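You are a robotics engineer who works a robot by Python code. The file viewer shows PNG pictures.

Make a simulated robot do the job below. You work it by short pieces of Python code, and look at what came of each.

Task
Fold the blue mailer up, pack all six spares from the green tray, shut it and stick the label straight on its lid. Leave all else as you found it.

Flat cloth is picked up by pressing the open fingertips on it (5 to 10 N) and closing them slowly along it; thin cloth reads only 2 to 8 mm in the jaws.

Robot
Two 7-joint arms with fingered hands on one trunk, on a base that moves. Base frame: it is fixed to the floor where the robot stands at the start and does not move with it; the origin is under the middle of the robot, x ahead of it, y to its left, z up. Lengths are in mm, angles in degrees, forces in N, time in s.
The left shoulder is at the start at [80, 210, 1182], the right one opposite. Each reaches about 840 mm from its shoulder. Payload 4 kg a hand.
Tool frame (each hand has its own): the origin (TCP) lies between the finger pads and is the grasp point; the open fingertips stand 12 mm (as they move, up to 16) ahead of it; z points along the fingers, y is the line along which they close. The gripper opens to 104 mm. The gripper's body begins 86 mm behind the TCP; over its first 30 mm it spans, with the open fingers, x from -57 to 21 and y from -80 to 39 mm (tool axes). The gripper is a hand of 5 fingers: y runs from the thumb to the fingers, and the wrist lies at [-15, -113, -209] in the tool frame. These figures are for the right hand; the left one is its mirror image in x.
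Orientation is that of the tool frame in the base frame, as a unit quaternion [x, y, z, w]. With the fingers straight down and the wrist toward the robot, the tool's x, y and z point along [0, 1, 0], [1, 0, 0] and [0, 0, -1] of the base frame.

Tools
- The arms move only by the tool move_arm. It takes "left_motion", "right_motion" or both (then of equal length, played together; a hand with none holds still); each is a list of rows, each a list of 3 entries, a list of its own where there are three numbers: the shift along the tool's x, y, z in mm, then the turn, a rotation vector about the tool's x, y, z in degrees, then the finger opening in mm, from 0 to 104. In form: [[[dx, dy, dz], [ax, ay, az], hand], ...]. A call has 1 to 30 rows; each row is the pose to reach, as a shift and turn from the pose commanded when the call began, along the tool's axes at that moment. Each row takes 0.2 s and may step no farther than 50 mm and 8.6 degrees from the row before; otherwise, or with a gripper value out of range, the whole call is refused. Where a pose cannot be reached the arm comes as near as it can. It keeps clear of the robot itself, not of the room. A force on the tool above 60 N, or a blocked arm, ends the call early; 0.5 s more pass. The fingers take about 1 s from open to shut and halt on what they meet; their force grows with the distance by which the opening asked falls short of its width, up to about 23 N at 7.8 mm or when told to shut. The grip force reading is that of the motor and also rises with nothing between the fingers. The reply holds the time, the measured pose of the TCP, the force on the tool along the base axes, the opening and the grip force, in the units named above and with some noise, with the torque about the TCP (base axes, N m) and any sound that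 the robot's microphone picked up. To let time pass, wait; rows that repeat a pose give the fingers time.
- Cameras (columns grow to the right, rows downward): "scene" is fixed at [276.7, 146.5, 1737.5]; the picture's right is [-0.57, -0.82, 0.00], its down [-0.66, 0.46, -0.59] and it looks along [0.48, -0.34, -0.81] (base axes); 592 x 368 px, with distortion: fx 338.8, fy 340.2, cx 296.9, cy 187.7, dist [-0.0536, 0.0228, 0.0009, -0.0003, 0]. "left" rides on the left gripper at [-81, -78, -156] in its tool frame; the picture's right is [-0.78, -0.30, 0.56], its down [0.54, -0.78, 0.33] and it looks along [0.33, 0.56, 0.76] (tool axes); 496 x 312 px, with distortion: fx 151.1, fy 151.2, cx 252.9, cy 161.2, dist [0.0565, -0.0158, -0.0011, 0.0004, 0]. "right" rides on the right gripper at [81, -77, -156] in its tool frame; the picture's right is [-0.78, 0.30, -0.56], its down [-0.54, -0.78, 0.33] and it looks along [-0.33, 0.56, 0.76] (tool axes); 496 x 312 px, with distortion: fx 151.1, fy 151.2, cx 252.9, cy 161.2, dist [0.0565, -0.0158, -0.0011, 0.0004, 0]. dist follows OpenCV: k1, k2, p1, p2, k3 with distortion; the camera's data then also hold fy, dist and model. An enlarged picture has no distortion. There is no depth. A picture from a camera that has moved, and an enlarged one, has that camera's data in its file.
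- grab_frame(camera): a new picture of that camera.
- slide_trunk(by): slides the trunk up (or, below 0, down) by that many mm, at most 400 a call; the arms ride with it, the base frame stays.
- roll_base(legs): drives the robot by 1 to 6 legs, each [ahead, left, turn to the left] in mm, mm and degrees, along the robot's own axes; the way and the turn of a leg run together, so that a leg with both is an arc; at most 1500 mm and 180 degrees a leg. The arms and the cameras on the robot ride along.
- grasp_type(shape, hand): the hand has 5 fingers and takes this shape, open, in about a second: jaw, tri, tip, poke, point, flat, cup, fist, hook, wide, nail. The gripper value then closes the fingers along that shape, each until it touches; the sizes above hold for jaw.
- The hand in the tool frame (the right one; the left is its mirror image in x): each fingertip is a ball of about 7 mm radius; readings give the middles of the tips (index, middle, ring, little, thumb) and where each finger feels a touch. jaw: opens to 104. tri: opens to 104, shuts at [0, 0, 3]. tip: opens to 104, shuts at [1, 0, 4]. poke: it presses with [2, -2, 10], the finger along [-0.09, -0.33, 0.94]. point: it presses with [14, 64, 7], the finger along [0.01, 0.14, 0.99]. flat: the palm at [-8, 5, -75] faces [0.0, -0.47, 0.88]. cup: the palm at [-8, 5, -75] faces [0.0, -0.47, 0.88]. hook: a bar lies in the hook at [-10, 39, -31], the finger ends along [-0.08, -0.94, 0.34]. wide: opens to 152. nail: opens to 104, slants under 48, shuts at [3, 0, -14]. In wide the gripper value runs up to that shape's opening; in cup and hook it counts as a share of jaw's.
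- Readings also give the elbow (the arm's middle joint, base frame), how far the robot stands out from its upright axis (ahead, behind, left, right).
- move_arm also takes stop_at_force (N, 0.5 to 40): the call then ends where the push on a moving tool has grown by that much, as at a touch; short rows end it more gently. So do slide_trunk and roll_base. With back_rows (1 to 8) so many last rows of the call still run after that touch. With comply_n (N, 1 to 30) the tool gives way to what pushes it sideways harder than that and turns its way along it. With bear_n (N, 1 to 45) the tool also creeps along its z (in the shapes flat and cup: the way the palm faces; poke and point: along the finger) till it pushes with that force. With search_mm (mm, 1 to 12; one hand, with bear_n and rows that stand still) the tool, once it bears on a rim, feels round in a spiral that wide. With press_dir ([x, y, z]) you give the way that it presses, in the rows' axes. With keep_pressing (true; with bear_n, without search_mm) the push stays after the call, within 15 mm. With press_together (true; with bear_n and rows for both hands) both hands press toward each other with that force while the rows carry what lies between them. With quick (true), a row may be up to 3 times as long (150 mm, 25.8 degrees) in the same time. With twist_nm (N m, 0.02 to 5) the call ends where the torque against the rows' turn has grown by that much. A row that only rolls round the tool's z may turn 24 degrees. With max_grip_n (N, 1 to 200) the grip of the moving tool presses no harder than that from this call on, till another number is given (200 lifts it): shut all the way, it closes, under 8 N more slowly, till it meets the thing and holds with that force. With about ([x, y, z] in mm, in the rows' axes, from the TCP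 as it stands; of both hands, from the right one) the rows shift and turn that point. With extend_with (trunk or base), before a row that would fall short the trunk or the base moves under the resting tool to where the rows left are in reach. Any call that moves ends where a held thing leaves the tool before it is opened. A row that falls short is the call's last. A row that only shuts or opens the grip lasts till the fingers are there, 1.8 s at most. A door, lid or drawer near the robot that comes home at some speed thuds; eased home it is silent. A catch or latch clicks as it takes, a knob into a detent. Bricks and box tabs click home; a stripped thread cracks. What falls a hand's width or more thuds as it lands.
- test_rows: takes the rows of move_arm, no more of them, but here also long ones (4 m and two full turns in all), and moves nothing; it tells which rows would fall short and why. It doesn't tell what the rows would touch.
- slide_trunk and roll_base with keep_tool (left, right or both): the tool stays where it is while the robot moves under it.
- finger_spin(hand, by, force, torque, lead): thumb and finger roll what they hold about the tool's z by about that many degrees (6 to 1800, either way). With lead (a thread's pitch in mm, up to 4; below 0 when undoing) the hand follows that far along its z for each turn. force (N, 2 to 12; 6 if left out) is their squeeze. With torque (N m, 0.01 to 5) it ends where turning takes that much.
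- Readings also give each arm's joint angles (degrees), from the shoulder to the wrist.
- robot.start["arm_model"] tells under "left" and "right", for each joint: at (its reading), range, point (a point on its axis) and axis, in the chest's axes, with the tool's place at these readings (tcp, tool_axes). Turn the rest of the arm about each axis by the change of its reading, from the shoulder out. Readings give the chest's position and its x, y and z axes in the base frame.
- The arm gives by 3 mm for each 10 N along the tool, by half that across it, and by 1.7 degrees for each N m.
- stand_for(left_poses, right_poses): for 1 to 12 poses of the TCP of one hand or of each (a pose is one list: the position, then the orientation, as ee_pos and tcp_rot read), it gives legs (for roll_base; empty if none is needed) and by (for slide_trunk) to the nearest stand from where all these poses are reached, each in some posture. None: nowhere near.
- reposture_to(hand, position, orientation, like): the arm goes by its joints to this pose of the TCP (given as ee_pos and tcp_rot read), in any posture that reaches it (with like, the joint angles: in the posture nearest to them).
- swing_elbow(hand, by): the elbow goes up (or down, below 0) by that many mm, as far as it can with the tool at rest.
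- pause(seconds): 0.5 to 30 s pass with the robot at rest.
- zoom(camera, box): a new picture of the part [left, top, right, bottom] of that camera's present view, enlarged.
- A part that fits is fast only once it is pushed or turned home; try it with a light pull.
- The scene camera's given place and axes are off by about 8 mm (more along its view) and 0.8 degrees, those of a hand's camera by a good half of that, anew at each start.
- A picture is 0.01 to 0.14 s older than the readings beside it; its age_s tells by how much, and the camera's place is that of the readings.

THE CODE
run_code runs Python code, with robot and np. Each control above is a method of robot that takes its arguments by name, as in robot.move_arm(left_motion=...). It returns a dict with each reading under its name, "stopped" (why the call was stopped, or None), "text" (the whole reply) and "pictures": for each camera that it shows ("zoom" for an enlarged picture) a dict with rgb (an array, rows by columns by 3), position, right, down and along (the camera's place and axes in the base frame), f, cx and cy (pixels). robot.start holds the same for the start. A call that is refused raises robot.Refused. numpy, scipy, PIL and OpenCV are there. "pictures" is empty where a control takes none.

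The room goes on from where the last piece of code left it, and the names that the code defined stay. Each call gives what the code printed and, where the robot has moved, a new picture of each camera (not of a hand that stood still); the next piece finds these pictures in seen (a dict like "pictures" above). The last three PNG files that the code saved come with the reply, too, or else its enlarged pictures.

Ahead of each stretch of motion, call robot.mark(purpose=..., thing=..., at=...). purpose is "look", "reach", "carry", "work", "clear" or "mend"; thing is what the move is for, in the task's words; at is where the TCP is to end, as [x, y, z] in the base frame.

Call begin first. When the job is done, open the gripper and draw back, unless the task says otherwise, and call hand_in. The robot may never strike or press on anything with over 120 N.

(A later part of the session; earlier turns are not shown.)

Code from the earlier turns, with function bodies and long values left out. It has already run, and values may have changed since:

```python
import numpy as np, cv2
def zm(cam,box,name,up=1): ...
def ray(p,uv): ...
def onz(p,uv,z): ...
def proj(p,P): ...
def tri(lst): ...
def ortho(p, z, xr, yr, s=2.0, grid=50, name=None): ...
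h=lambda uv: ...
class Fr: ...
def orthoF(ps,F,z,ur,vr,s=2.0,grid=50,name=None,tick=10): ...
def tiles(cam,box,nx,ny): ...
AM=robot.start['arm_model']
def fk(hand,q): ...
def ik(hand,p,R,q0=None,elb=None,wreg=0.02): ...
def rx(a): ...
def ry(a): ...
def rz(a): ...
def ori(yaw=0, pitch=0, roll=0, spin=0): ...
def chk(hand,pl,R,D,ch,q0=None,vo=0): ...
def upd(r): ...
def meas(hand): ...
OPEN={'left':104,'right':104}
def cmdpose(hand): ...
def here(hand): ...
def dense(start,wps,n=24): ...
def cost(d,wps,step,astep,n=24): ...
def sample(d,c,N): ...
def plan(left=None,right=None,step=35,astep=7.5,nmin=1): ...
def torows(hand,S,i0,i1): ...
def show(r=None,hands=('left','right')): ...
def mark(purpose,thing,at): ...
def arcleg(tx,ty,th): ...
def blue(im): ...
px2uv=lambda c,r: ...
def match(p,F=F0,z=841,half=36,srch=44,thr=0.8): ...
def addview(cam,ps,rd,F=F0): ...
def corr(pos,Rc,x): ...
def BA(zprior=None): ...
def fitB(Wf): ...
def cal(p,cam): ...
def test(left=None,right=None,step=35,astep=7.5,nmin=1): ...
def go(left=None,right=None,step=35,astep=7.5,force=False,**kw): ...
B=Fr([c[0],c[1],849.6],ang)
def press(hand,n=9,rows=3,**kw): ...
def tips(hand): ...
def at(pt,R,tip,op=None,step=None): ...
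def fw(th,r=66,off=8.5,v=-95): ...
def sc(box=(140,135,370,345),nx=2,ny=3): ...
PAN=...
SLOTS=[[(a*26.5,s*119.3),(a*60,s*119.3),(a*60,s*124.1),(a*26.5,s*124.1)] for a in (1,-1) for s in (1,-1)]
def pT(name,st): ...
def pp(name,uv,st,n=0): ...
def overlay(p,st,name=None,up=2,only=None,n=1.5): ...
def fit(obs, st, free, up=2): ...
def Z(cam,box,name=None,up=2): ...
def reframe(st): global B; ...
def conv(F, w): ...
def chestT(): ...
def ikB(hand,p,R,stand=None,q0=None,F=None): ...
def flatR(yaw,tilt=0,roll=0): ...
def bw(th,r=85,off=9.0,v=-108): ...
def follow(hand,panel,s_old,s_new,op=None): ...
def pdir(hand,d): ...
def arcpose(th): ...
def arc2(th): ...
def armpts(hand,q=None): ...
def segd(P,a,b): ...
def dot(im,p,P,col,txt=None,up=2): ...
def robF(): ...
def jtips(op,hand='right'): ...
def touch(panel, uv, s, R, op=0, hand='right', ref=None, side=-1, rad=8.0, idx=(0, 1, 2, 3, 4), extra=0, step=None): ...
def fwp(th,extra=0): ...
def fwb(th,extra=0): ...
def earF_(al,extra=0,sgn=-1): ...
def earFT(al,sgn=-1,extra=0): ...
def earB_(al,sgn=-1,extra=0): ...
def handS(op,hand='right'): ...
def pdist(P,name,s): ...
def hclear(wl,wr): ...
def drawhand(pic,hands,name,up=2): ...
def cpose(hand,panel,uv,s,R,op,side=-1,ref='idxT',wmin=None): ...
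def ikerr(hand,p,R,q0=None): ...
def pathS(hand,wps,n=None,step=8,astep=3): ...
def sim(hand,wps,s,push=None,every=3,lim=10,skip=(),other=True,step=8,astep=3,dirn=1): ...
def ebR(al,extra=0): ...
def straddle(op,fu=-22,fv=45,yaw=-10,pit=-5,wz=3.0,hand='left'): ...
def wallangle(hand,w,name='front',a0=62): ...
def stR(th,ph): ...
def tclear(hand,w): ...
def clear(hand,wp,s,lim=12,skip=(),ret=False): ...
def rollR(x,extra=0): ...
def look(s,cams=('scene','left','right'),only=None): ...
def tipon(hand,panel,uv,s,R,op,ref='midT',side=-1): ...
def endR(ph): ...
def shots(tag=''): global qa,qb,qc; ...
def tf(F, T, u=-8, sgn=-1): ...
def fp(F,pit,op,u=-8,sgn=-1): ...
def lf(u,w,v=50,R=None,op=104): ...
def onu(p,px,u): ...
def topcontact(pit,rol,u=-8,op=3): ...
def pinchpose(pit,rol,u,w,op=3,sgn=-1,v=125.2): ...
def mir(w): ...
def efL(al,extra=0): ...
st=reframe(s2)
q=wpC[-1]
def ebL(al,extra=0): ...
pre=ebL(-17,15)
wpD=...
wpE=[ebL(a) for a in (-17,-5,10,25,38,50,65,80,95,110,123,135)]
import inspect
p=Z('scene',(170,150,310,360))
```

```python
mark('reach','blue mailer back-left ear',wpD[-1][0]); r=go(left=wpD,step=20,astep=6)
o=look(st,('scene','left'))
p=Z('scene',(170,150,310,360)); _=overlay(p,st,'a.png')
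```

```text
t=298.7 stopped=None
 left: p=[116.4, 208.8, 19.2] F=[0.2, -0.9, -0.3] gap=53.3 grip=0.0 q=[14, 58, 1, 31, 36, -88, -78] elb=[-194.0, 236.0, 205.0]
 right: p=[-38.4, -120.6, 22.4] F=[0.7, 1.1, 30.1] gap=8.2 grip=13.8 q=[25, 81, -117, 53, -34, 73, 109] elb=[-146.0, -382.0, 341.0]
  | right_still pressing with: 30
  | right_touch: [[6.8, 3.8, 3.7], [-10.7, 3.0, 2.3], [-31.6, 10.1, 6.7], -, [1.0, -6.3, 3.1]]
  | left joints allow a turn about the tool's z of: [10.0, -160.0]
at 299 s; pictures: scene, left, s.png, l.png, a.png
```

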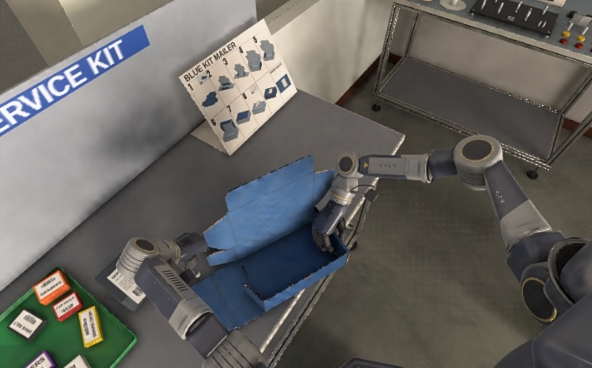

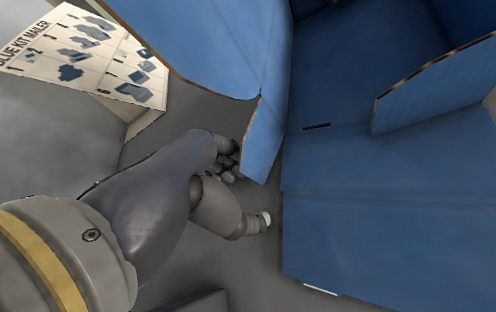

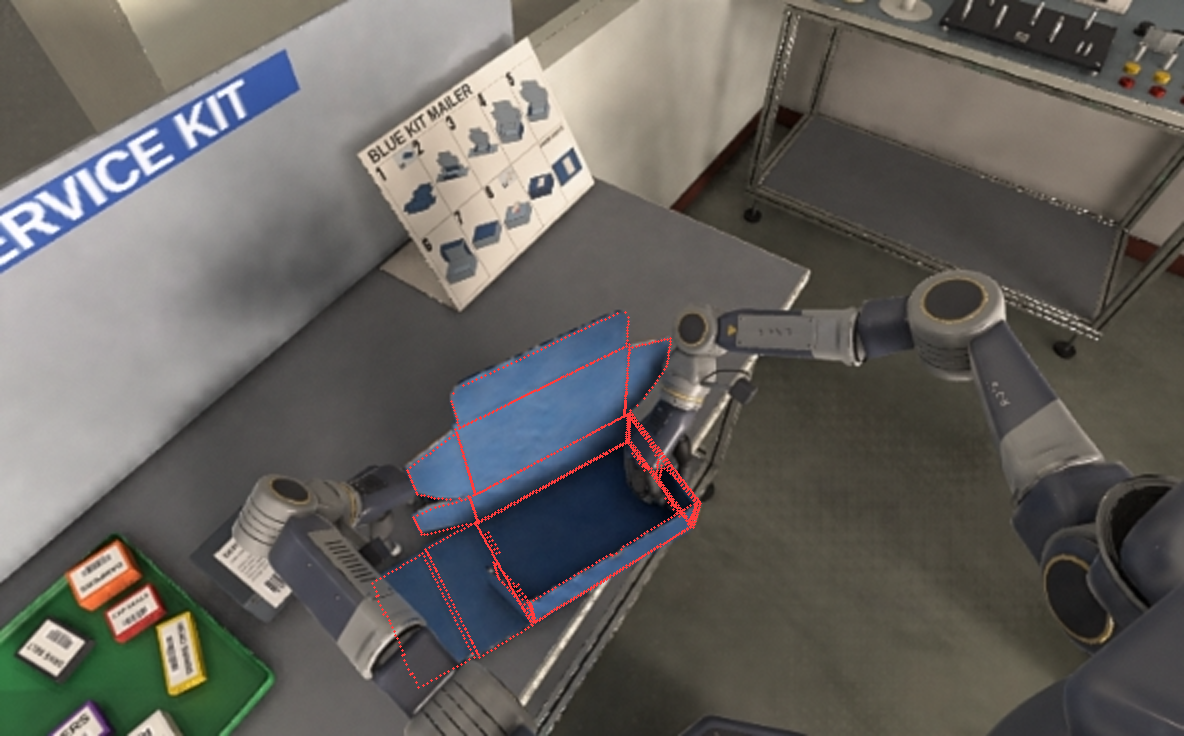

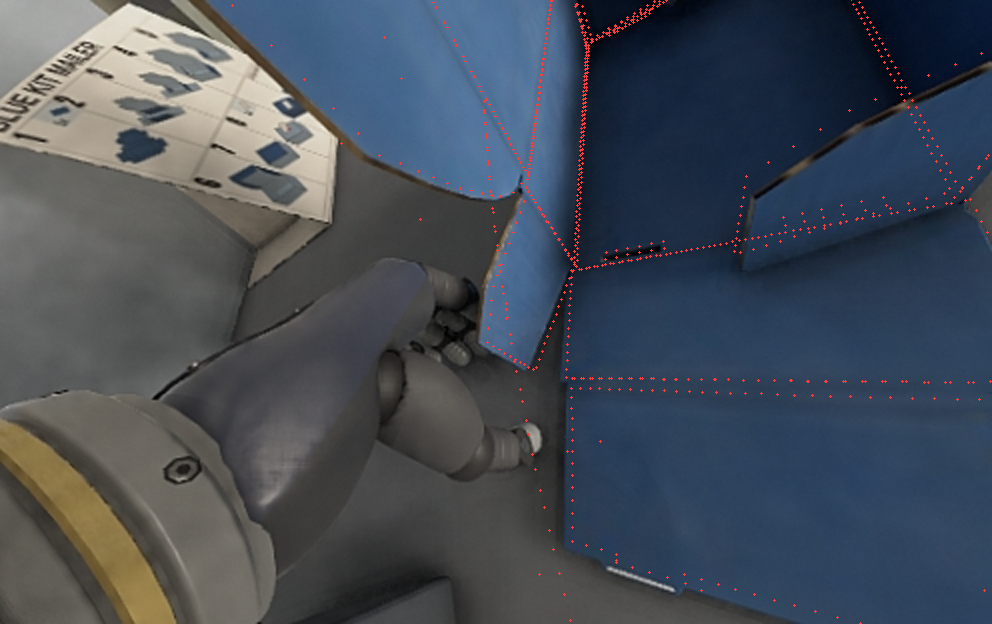

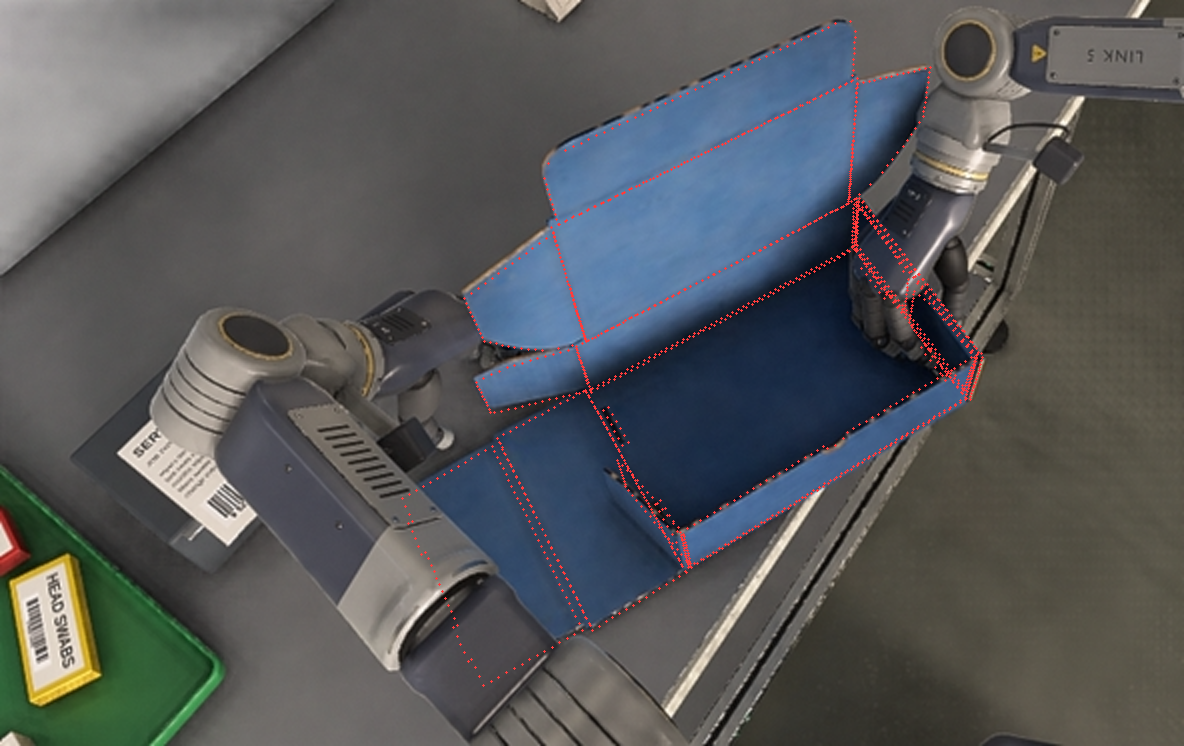

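```python
st['efL']=70
mark('work','blue mailer back-left ear',wpE[-1][0]); r=go(left=wpE,step=12,astep=5)
s=dict(st,ebL=135)
o=look(s,('left','right'))
p=Z('scene',(170,150,310,360)); _=overlay(p,s,'a.png')
```

```text
t=302.4 stopped=None
 left: p=[13.4, 105.7, 22.5] F=[-0.5, 1.6, -0.6] gap=7.1 grip=2.9 q=[3, 17, 2, 93, 34, -79, -63] elb=[-359.0, 175.0, 90.0]
 right: p=[-38.3, -120.7, 22.5] F=[-0.2, 1.1, 30.6] gap=8.2 grip=13.8 q=[25, 80, -117, 52, -34, 73, 109] elb=[-147.0, -381.0, 343.0]
  | left_touch: [-, [13.9, 49.7, -29.4], -, -, -]
  | right_still pressing with: 30
  | right_touch: [[6.9, 4.0, 3.0], [-10.6, 2.2, 2.0], [-30.5, 10.3, 6.0], -, [0.9, -5.3, 3.0]]
  | left joints allow a turn about the tool's z of: [160.0, -240.0]
at 302 s; pictures: scene, left, l.png, r.png, a.png
```

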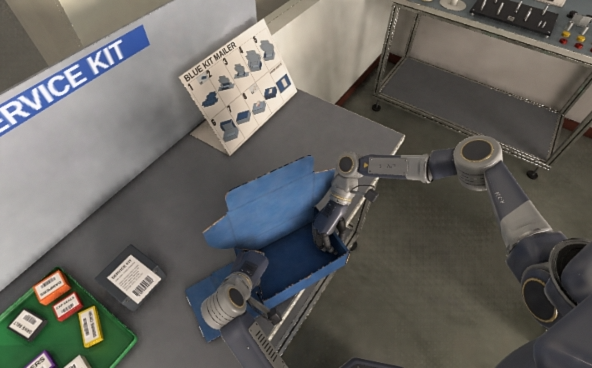

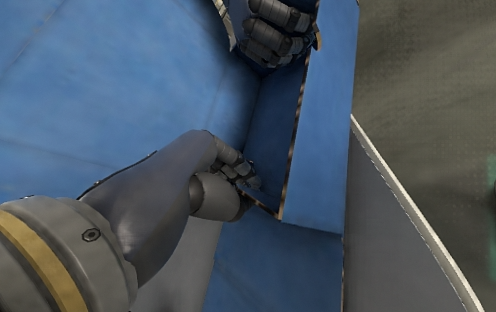

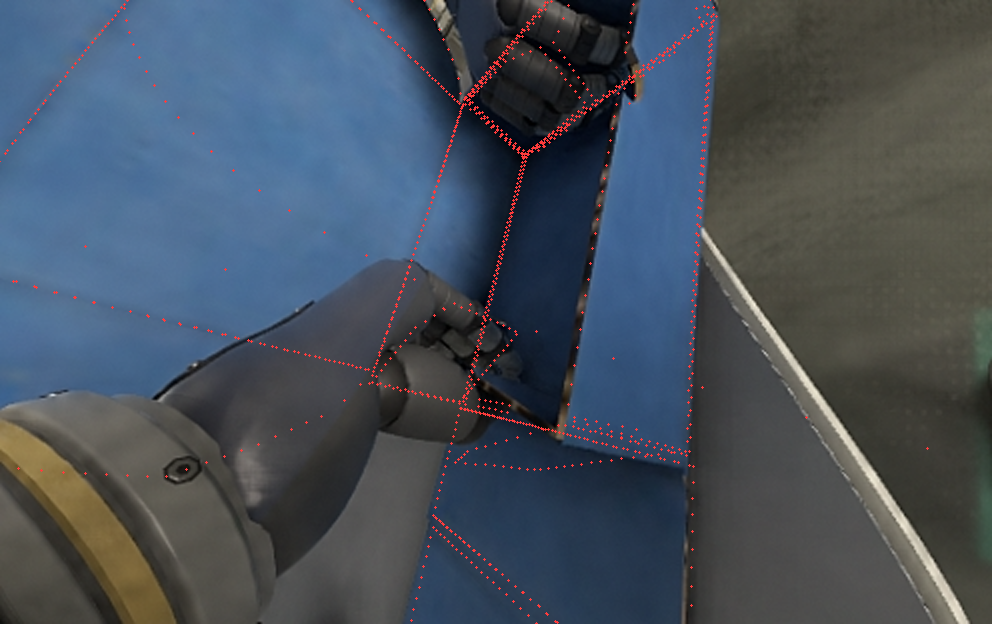

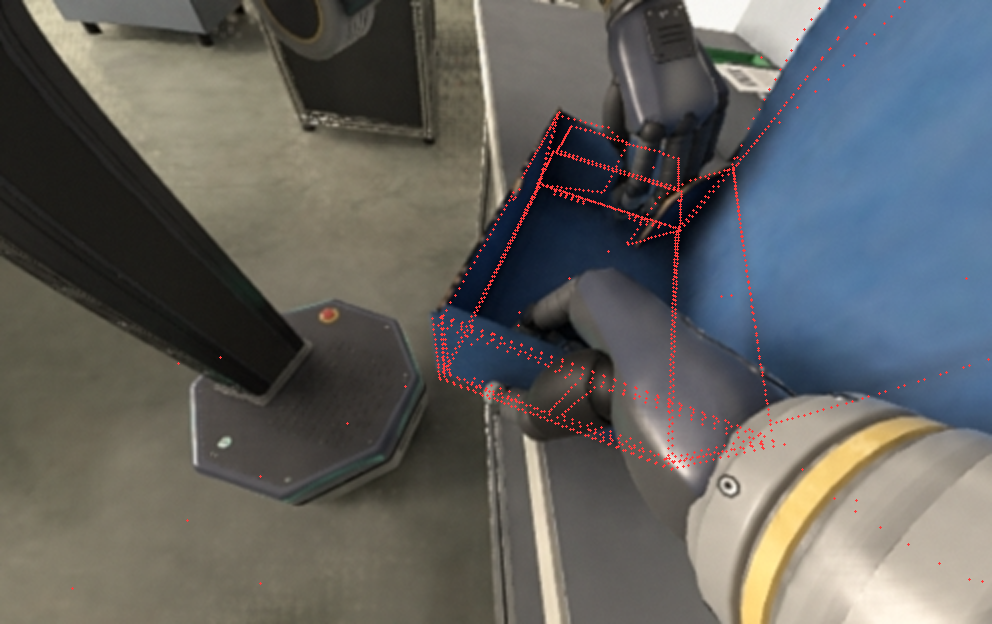

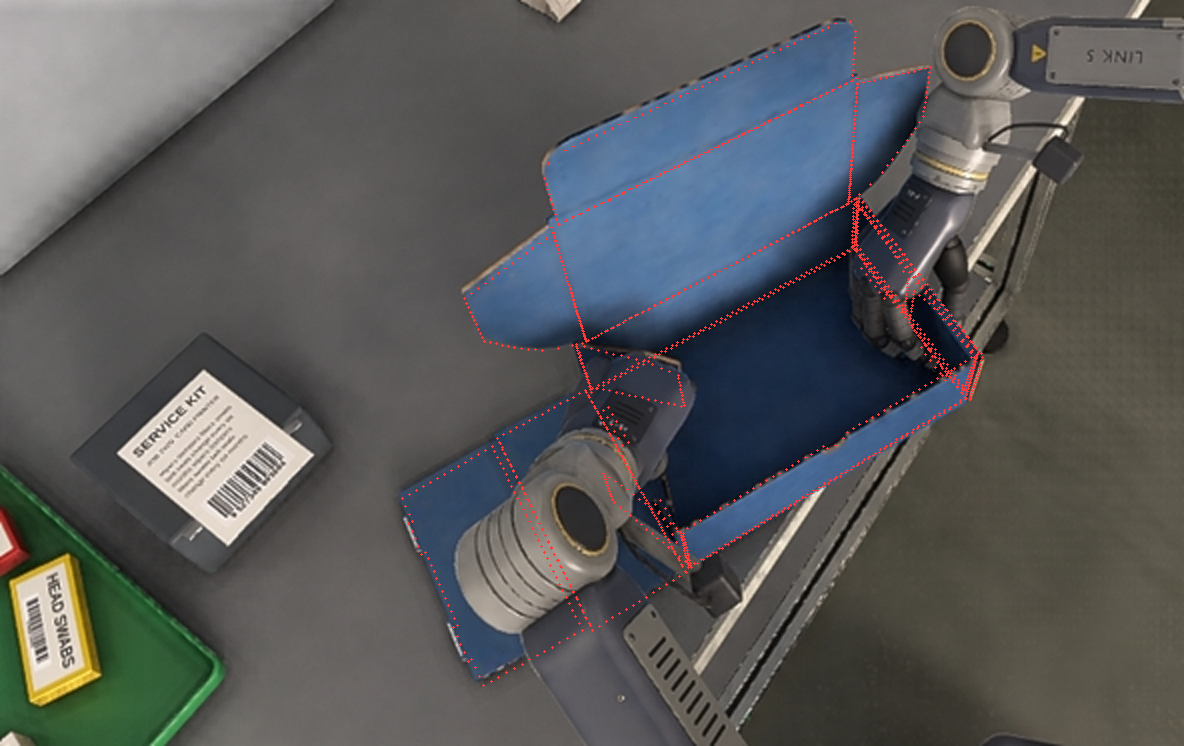

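```python
def iswp(x): return isinstance(x,tuple) and len(x)>=3 and isinstance(x[0],np.ndarray) and isinstance(x[1],np.ndarray) and x[1].shape==(3,3)
G=dict(globals())
for k,v in G.items():
    if isinstance(v,list) and v and all(iswp(x) for x in v):
        R=v[-1][1]
        if abs(R[0,1])<0.25 and R[1,1]>0.2 and v[-1][0][1]<0:
            print(k)
            for p,R,op,*_ in v:
                T=jtips(op,'right')@R.T+p
                print('   p',p.round(0),'pit',round(np.degrees(np.arcsin(R[2,1]))),'op',round(float(op)),'F',T[1].round(0),'T',T[4].round(0))
for k in ['efL','ebL','sideL','spL','inL','flL','tuck','lid','front','back']: print(k,PAN[k][:3],np.round(PAN[k][3],1).tolist())
print(SLOTS)
```

```text
wp
   p [  -8. -119.   54.] pit 16 op 91 F [  3. -67.  64.] T [  -8. -170.   37.]
   p [  -8. -121.   47.] pit 14 op 84 F [  3. -72.  54.] T [  -8. -169.   33.]
   p [  -8. -124.   41.] pit 11 op 78 F [  3. -78.  46.] T [  -8. -170.   30.]
   p [  -8. -124.   38.] pit 8 op 62 F [  3. -86.  39.] T [  -8. -163.   30.]
K
   p [ -20. -124.   21.] pit -3 op 0 F [ -10. -117.   14.] T [ -20. -132.   18.]
   p [ -38. -124.   33.] pit 0 op 0 F [ -30. -116.   25.] T [ -39. -132.   30.]
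efL ('front', (0, 125), (0, 1)) [[-85.0, 125.0], [-85.0, 200.0], [-87.5, 202.5], [-138.7, 202.5], [-150.5, 177.0], [-154.3, 125.0]]
ebL ('back', (0, 125), (0, 1)) [[85.0, 125.0], [85.0, 200.0], [87.5, 202.5], [138.7, 202.5], [150.5, 177.0], [154.3, 125.0]]
sideL ('base', (0, 128.5), (0, 1)) [[-82.7, 128.5], [-82.7, 203.5], [82.7, 203.5], [82.7, 128.5]]
spL ('sideL', (0, 203.5), (0, 1)) [[-79.0, 203.5], [-79.0, 209.5], [79.0, 209.5], [79.0, 203.5]]
inL ('spL', (0, 209.5), (0, 1)) [[-79.0, 209.5], [-76.0, 282.7], [-56.0, 282.7], [-56.0, 285.5], [-30.0, 285.5], [-30.0, 282.7], [30.0, 282.7], [30.0, 285.5], [56.0, 285.5], [56.0, 282.7], [76.0, 282.7], [79.0, 209.5]]
flL ('lid', (0, 117), (0, 1)) [[159.5, 117.0], [161.5, 127.0], [167.0, 138.0], [176.0, 149.0], [199.0, 166.5], [226.5, 183.0], [286.0, 183.0], [309.5, 117.0]]
tuck ('lid', (316, 0), (1, 0)) [[316.0, -112.5], [368.0, -112.5], [380.0, -108.0], [385.0, -96.0], [385.0, 96.0], [380.0, 108.0], [368.0, 112.5], [316.0, 112.5]]
lid ('back', (156.4, 0), (1, 0)) [[156.4, -117.0], [316.0, -117.0], [316.0, 117.0], [156.4, 117.0]]
front ('base', (-81.3, 0), (-1, 0)) [[-81.3, -125.0], [-156.4, -125.0], [-156.4, -10.0], [-149.0, -7.0], [-146.0, 0.0], [-149.0, 7.0], [-156.4, 10.0], [-156.4, 125.0], [-81.3, 125.0]]
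back ('base', (81.3, 0), (1, 0)) [[81.3, -125.0], [156.4, -125.0], [156.4, 125.0], [81.3, 125.0]]
[[(26.5, 119.3), (60, 119.3), (60, 124.1), (26.5, 124.1)], [(26.5, -119.3), (60, -119.3), (60, -124.1), (26.5, -124.1)], [(-26.5, 119.3), (-60, 119.3), (-60, 124.1), (-26.5, 124.1)], [(-26.5, -119.3), (-60, -119.3), (-60, -124.1), (-26.5, -124.1)]]
at 302 s; pictures: none, as the robot has not moved
```

```python
def tp(T,pit,op=104,yaw=-90,u=-8,rol=0):
    R=ori(yaw,pit,rol); p=np.array([u,T[0],T[1]])-R@jtips(op,'left')[4]
    return (p,R,op)
for yaw in (-90,-80,-70,-60):
    for pit in (55,45):
        w=tp((298,11),pit,yaw=yaw)
        e=ikerr('left',w[0],w[1]); print(yaw,pit,w[0].round(0),np.round(e[:3],1),e[3].round(0),clear('left',w,dict(st,ebL=76),12))
ps=cal(robot.grab_frame(camera='scene')['pictures']['scene'],'scene')
for uv in [(137,339),(58,269),(100,368),(0,315)]:
    print(uv,B.l(onz(ps,uv,849.6+25)).round(0))
print(AM['left']['range'])
```

```text
-90 55 [ -8. 265.  61.] [9.4 5.2 0.5] [  41.   62.  -94.    9.  163. -114. -122.] {'inL': (8.7, 'thbT', [-8.0, 283.0], 1), 'table': (3.2, 'thbT')}
-90 45 [ -8. 257.  55.] [0.7 0.4 0.5] [  37.   64.  -79.    6.  143. -114. -122.] {'inL': (8.7, 'thbT', [-8.0, 283.0], 1), 'table': (3.2, 'thbT')}
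-80 55 [ -2. 266.  61.] [0.3 0.2 0.5] [  40.   59.  -51.    5.  127. -114. -120.] {'inL': (8.7, 'thbT', [-8.0, 283.0], 1), 'table': (3.2, 'thbT')}
-80 45 [ -1. 258.  55.] [ 0.   0.  10.3] [  47.   54.  -50.   26.  117. -105. -110.] {'inL': (8.7, 'thbT', [-8.0, 283.0], 1), 'table': (3.2, 'thbT')}
-70 55 [  3. 267.  61.] [ 0.   0.  11.8] [  50.   47.  -39.   29.  116. -103. -109.] {'inL': (8.7, 'thbT', [-8.0, 283.0], 1), 'table': (3.2, 'thbT')}
-70 45 [  6. 259.  55.] [ 0.  0. 18.] [  52.   45.  -41.   40.  109.  -97. -102.] {'inL': (8.7, 'thbT', [-8.0, 283.0], 1), 'table': (3.2, 'thbT')}
-60 55 [  8. 270.  61.] [ 0.   0.  19.3] [  53.   37.  -28.   43.  108.  -96. -102.] {'inL': (8.7, 'thbT', [-8.0, 283.0], 1), 'table': (3.2, 'thbT')}
-60 45 [ 13. 262.  55.] [ 0.   0.  23.2] [ 53.  36. -29.  52.  98. -92. -96.] {'inL': (8.7, 'thbT', [-8.0, 283.0], 1), 'table': (3.2, 'thbT')}
(137, 339) [ 16. 425.  25.]
(58, 269) [304. 558.  25.]
(100, 368) [ -2. 517.  25.]
(0, 315) [251. 705.  25.]
[[-107.0, 107.0], [-66.0, 124.0], [-147.0, 147.0], [2.0, 147.0], [-164.0, 164.0], [-115.0, 115.0], [-172.0, 172.0]]
at 302 s; pictures: none, as the robot has not moved
```

```python
rel=[ebL(a)+(9,) for a in (122,110,95,80,68)]
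w56=ebL(58)
pre=tp((300,17),45,yaw=-72)
mid1=(np.array([8,232,40.]),ori(-68,22,-4),56)
wpF=rel+[w56+(12,),mid1,pre]
s=dict(st,ebL=76,efL=70)
sim('left',wpF,s,every=3,lim=8,step=10,astep=4)
print(test(left=wpF,step=25,astep=6))
print(ikB('left',pre[0],pre[1]))
```

```text
0 [13, 115, 22] 6  {'base': (6.6, 'thbT', [9.0, 124.0]), 'efL': (-8.6, 'thb1', [-144.0, 190.0]), 'ebL': (-2.5, 'litT', [122.0, 155.0]), 'sideL': (7.3, 'thbT', [9.0, 128.0])} 
3 [16, 138, 23] 7  {'efL': (3.2, 'thb2', [-118.0, 202.0]), 'ebL': (-9.1, 'rng1', [119.0, 164.0]), 'sideL': (6.1, 'thbT', [12.0, 147.0])} 
6 [25, 163, 24] 10  {'ebL': (-4.5, 'idx0', [141.0, 189.0]), 'sideL': (6.0, 'thbT', [20.0, 173.0])} 
9 [31, 190, 25] 27  {'sideL': (7.3, 'thbT', [23.0, 204.0]), 'spL': (6.6, 'thbT', [23.0, 208.0]), 'inL': (6.7, 'thbT', [23.0, 210.0])} 
12 [18, 214, 34] 44  {} 
15 [8, 236, 43] 63  {} 
18 [6, 251, 54] 88  {} 
20 [5, 261, 61] 104  {} 
(True, '16 rows: every row is in reach')
err 0/0 mg 17 q [52, 48, -44, 38, 111, -98, -103] wristC [468, 508, -254] elbC [197, 386, -213]
at 302 s; pictures: scene
```

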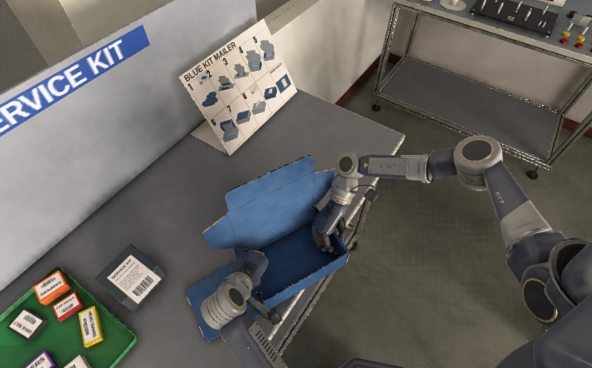

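```python
mark('reach','blue mailer left side panel',pre[0]); r=go(left=wpF,step=22,astep=6)
st.update(ebL=76,efL=70)
o=look(st,('left','right'))
p=Z('scene',(170,150,310,360)); _=overlay(p,st,'a.png'); print(tips('left'))
```

```text
t=306.2 stopped=None
 left: p=[5.0, 262.7, 61.7] F=[-0.5, -0.5, -0.3] gap=98.6 grip=0.1 q=[31, 43, 18, 41, 65, -114, -102] elb=[-264.0, 268.0, 150.0]
 right: p=[-38.4, -120.5, 22.4] F=[1.1, 1.5, 29.6] gap=8.2 grip=13.7 q=[25, 80, -117, 52, -34, 73, 109] elb=[-150.0, -382.0, 338.0]
  | right_still pressing with: 30
  | right_touch: [[7.4, 4.0, 3.7], [-10.9, 3.6, 2.1], [-30.5, 10.3, 5.0], -, [0.8, -6.2, 2.9]]
  | left joints allow a turn about the tool's z of: [30.0, -170.0]
[[ 13.3 219.7 100.3]
 [ 29.5 224.3  99.9]
 [ 45.  231.6 103.3]
 [ 53.7 249.8 115.6]
 [ -8.4 301.5  19. ]]
at 306 s; pictures: scene, left, l.png, r.png, a.png
```

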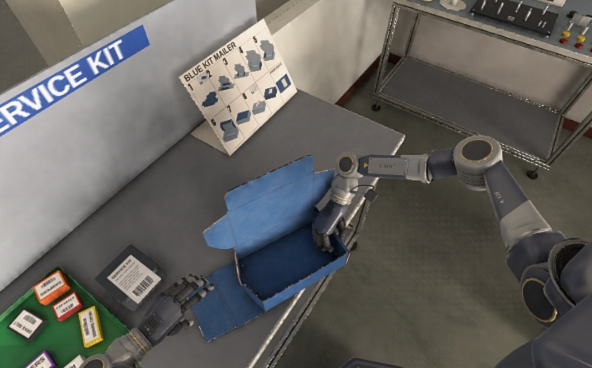

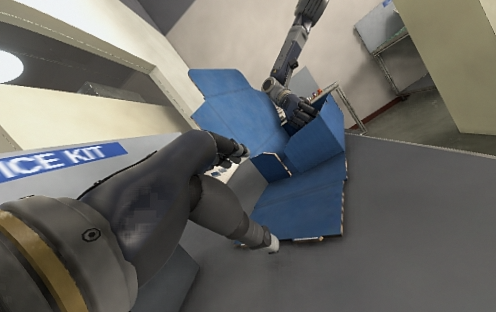

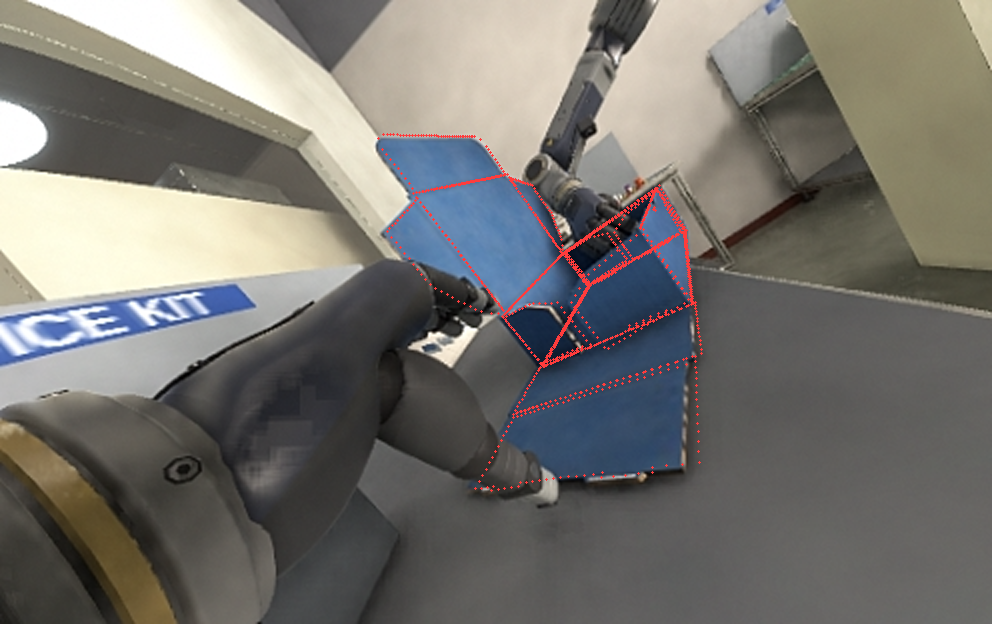

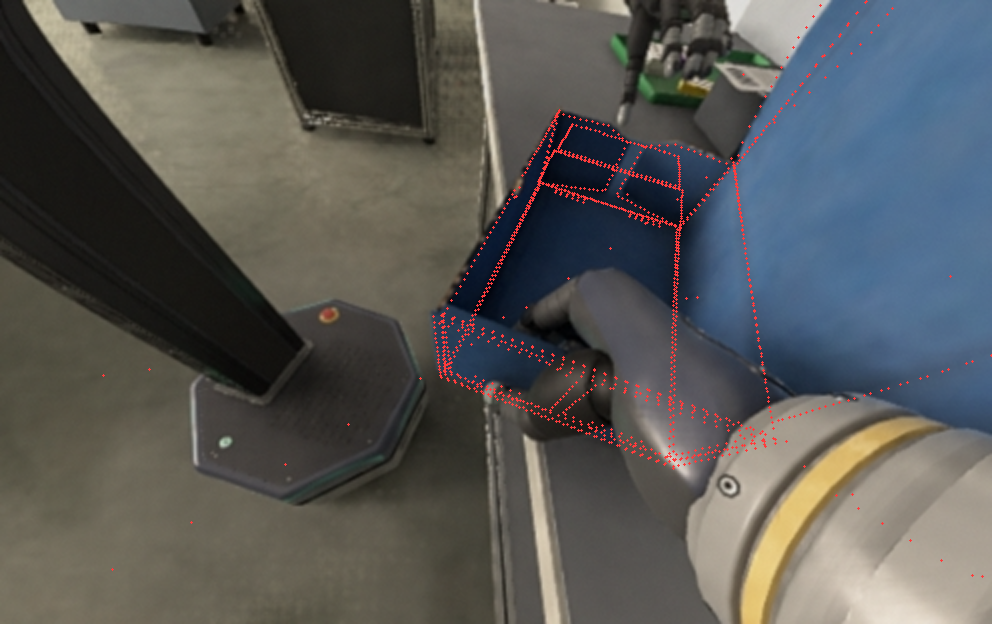

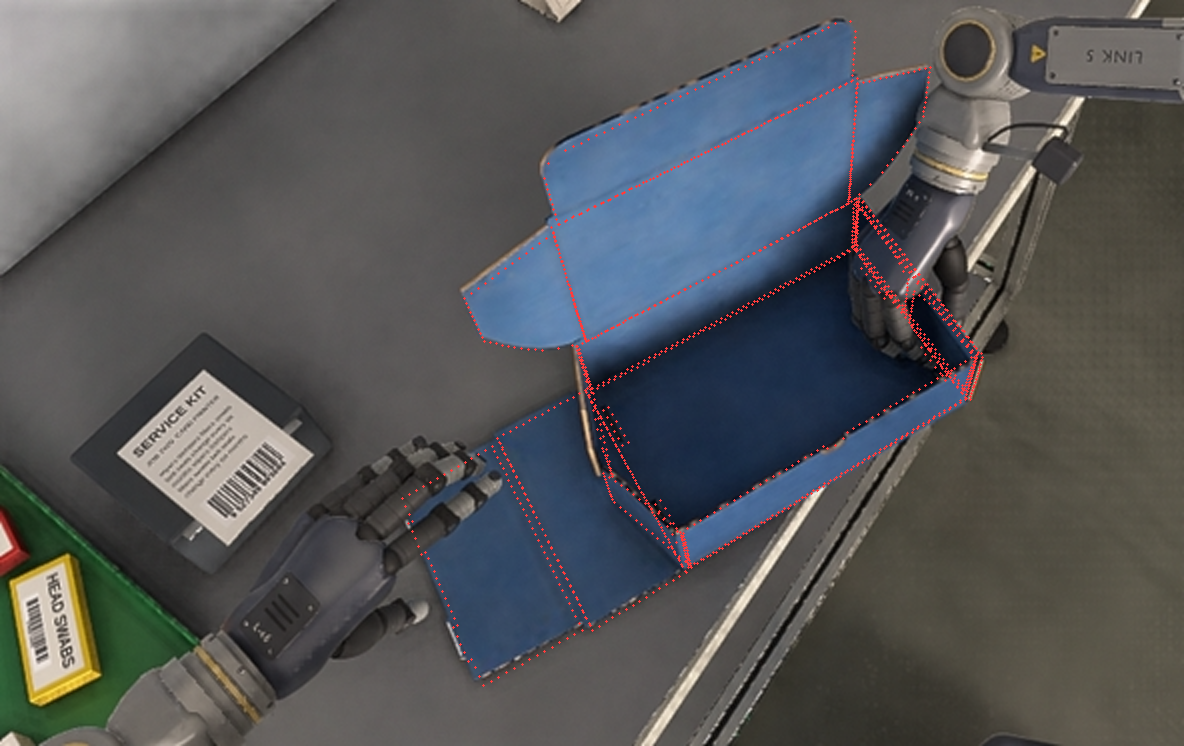

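```python
st.update(ebL=70,efL=70)
def rock(hand,ang,c,n,rows=4,**kw):
    p,R=meas(hand); p=B.l(p); R=B.R.T@R
    ab=R.T@(np.array(c,float)-p); ax=R.T@np.array([1.,0,0])
    rr=[[[0,0,0],(ax*ang*k/rows).round(3).tolist(),OPEN[hand]] for k in range(1,rows+1)]
    r=upd(robot.move_arm(**{hand+'_motion':rr},about=ab.round(1).tolist(),bear_n=n,keep_pressing=True,press_dir=(R.T@np.array([0,0,-1.])).round(3).tolist(),**kw)); show(r); return r
mark('work','blue mailer',(-38,-123,23))
r=rock('right',7,(-38,-130,0),28)
p=Z('scene',(170,150,310,360)); _=overlay(p,st,'a.png')
o=look(st,('left',))
```

```text
t=307.3 stopped=None
 left: p=[4.0, 261.6, 62.0] F=[0.5, 0.2, 0.4] gap=98.6 grip=0.0 q=[31, 43, 18, 41, 65, -114, -102] elb=[-263.0, 269.0, 151.0]
 right: p=[-37.6, -123.7, 23.7] F=[0.3, 1.2, 29.0] gap=8.2 grip=13.7 q=[28, 78, -114, 51, -32, 75, 103] elb=[-156.0, -397.0, 326.0]
  | right_still pressing with: 28
  | right_touch: [[7.1, 4.1, 2.7], [-10.9, 4.5, 3.3], [-29.6, 10.7, 6.0], -, [0.7, -5.2, 3.2]]
  | right joints allow a turn about the tool's z of: [60.0, -30.0]
at 307 s; pictures: scene, right, a.png, l.png
```

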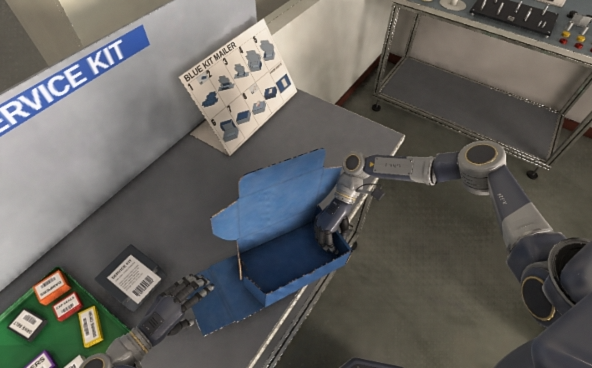

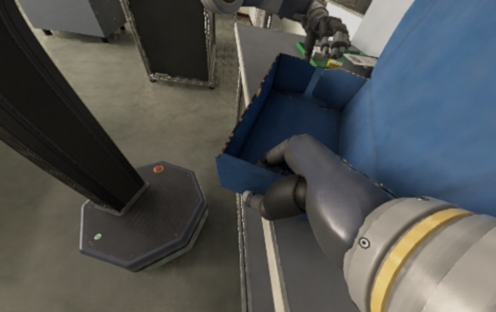

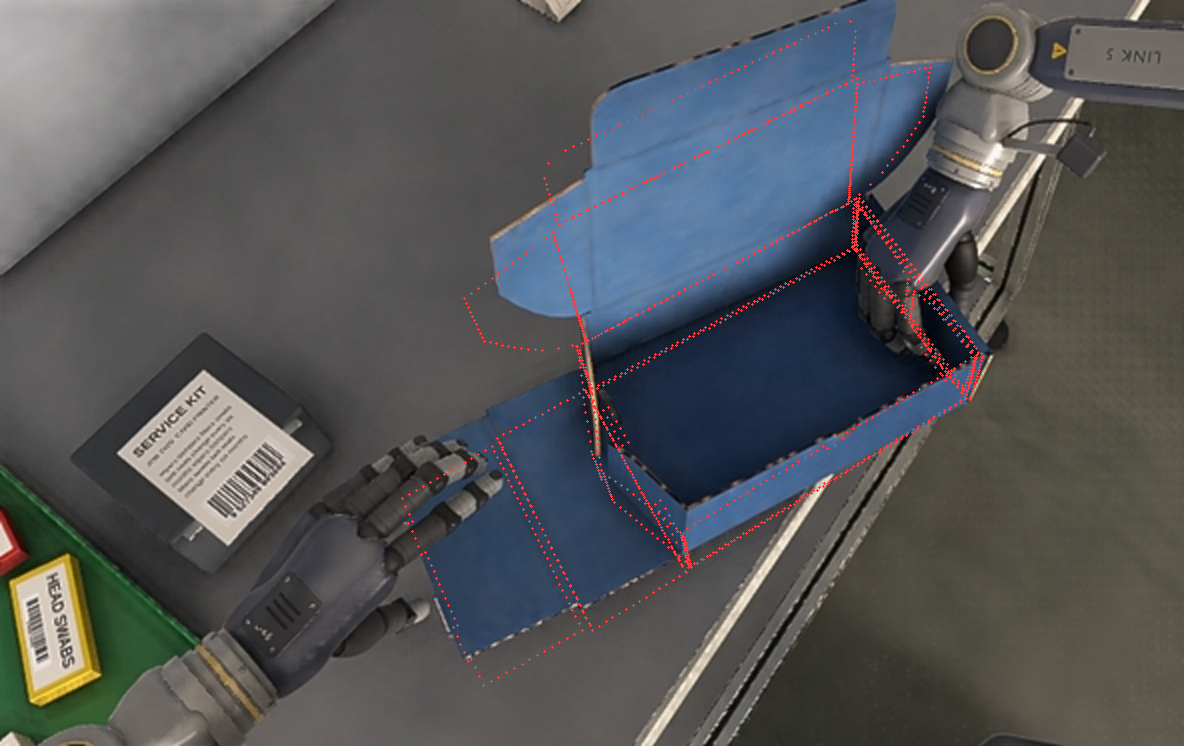

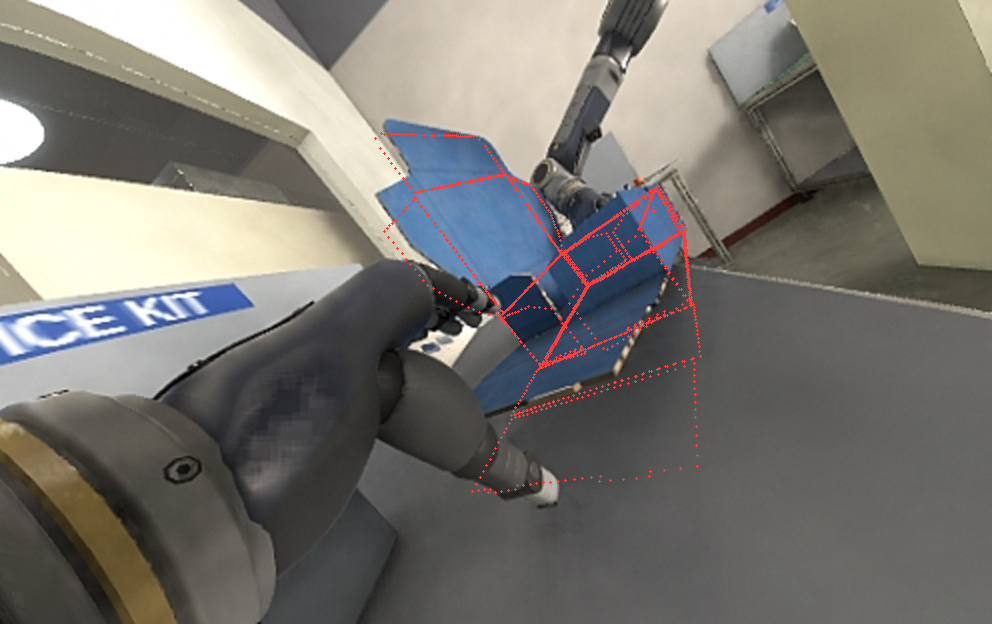

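```python
def tilted(s,a): return dict(s,roll=a,w=130*np.sin(np.radians(a)),v=-130*(1-np.cos(np.radians(a))))
s7=tilted(st,7)
_=overlay(p,s7,'a.png'); o=look(s7,('left',))
print(pp('inL',(0,282.7),s7,-1.5))
for T in [(270,15),(262,15),(258,15)]:
    w=tp(T,45,yaw=-72); print(T,clear('left',w,s7,12),ikerr('left',w[0],w[1])[:3])
```

```text
[  0.        279.8066008  50.3066588]
(270, 15) {'inL': (1.8, 'thb2', [-18.0, 283.0], -1), 'table': (7.2, 'thbT')} (np.float64(0.002153029427760469), np.float64(0.001965068834081896), np.float64(19.99244971578419))
(262, 15) {'inL': (-4.7, 'thb2', [-19.0, 283.0], -1), 'table': (7.2, 'thbT')} (np.float64(0.0020099644272869002), np.float64(0.0017808165817574544), np.float64(20.641194788107754))
(258, 15) {'inL': (-8.6, 'thb2', [-19.0, 283.0], -1), 'table': (7.2, 'thbT')} (np.float64(0.0019479198176767089), np.float64(0.0016975002533712847), np.float64(20.951502356020683))
at 307 s; pictures: a.png, l.png
```

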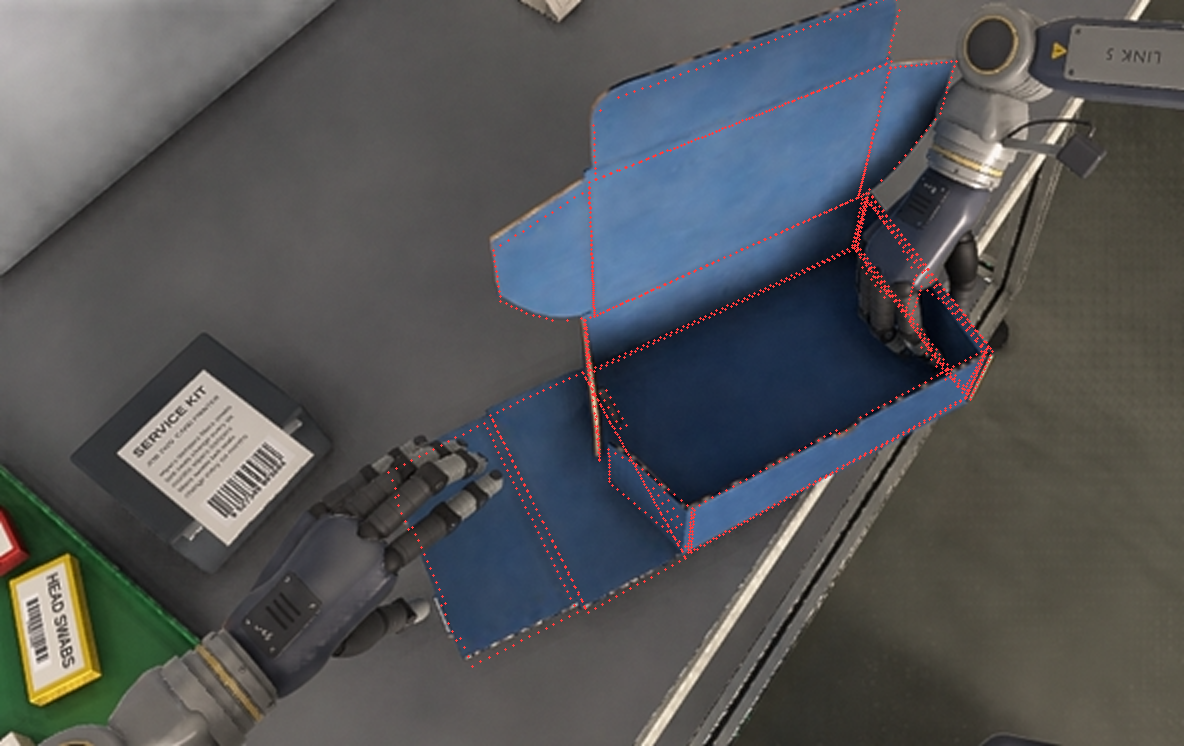

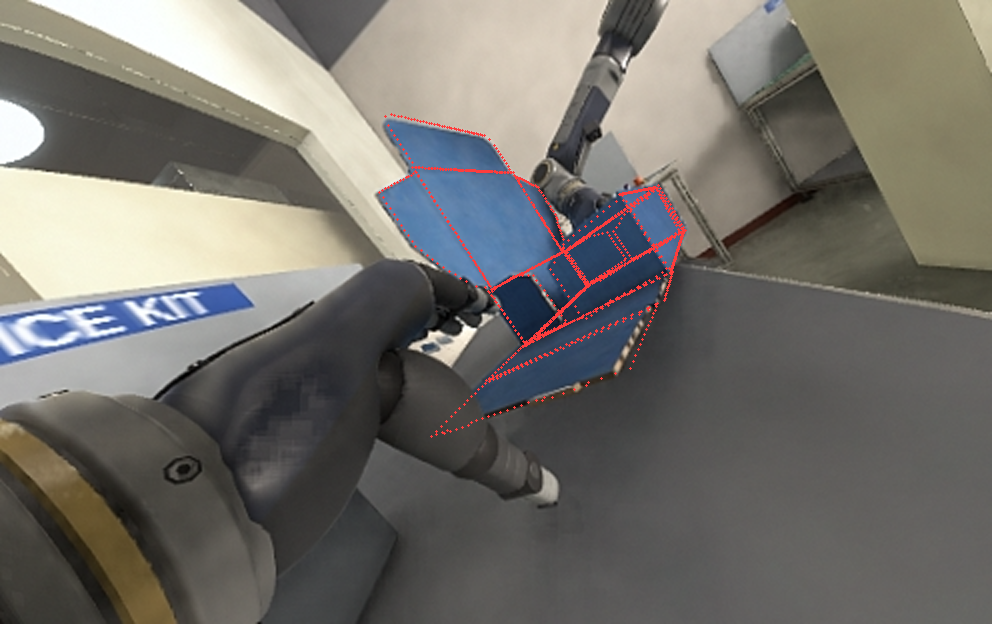

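```python
w1=tp((265,14),45,yaw=-72)
mark('reach','blue mailer left side panel',w1[0]); r=go(left=[w1],step=15)
mark('work','blue mailer',(-38,-120,22))
r=rock('right',-7,(-38,-130,0),34)
s=dict(st,sideL=15)
p=Z('scene',(170,150,310,360)); _=overlay(p,s,'a.png')
o=look(s,('left','right')); print(tips('left'))
```

```text
t=308.4 stopped=None
 left: p=[4.3, 228.9, 55.5] F=[-0.0, 6.1, 1.8] gap=98.4 grip=0.0 q=[26, 39, 18, 46, 67, -113, -100] elb=[-274.0, 245.0, 136.0]
 right: p=[-37.6, -123.8, 23.7] F=[-0.7, -1.0, 28.5] gap=8.2 grip=13.9 q=[28, 78, -115, 51, -32, 75, 103] elb=[-156.0, -397.0, 326.0]
  | left_touch: [-, -, -, -, [-9.1, -39.3, -46.1]]
  | right_still pressing with: 28
  | right_touch: [[7.0, 3.6, 3.7], [-11.0, 4.4, 4.0], [-28.9, 9.5, 6.1], -, [0.9, -5.1, 3.5]]
  | left joints allow a turn about the tool's z of: [70.0, -280.0]
t=309.7 stopped=None
 left: p=[5.1, 226.2, 55.8] F=[0.9, 1.5, 0.3] gap=98.0 grip=0.0 q=[26, 39, 18, 46, 68, -112, -100] elb=[-274.0, 248.0, 136.0]
 right: p=[-37.8, -121.2, 22.5] F=[1.1, 0.1, 35.1] gap=8.2 grip=14.0 q=[25, 80, -117, 53, -34, 73, 109] elb=[-147.0, -384.0, 342.0]
  | left_touch: [-, -, -, -, [-9.0, -38.7, -44.9]]
  | right_still pressing with: 34
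  | right_touch: [[7.2, 4.2, 3.2], [-10.9, 4.3, 2.5], [-29.2, 10.7, 6.2], -, [1.1, -5.9, 2.7]]
  | right joints allow a turn about the tool's z of: [50.0, -30.0]
[[ 12.7 183.6  95.1]
 [ 28.9 187.9  94.7]
 [ 44.9 194.9  98.9]
 [ 53.4 213.3 110.1]
 [ -7.7 263.4  13.5]]
at 310 s; pictures: scene, right, left, a.png, l.png, r.png
```

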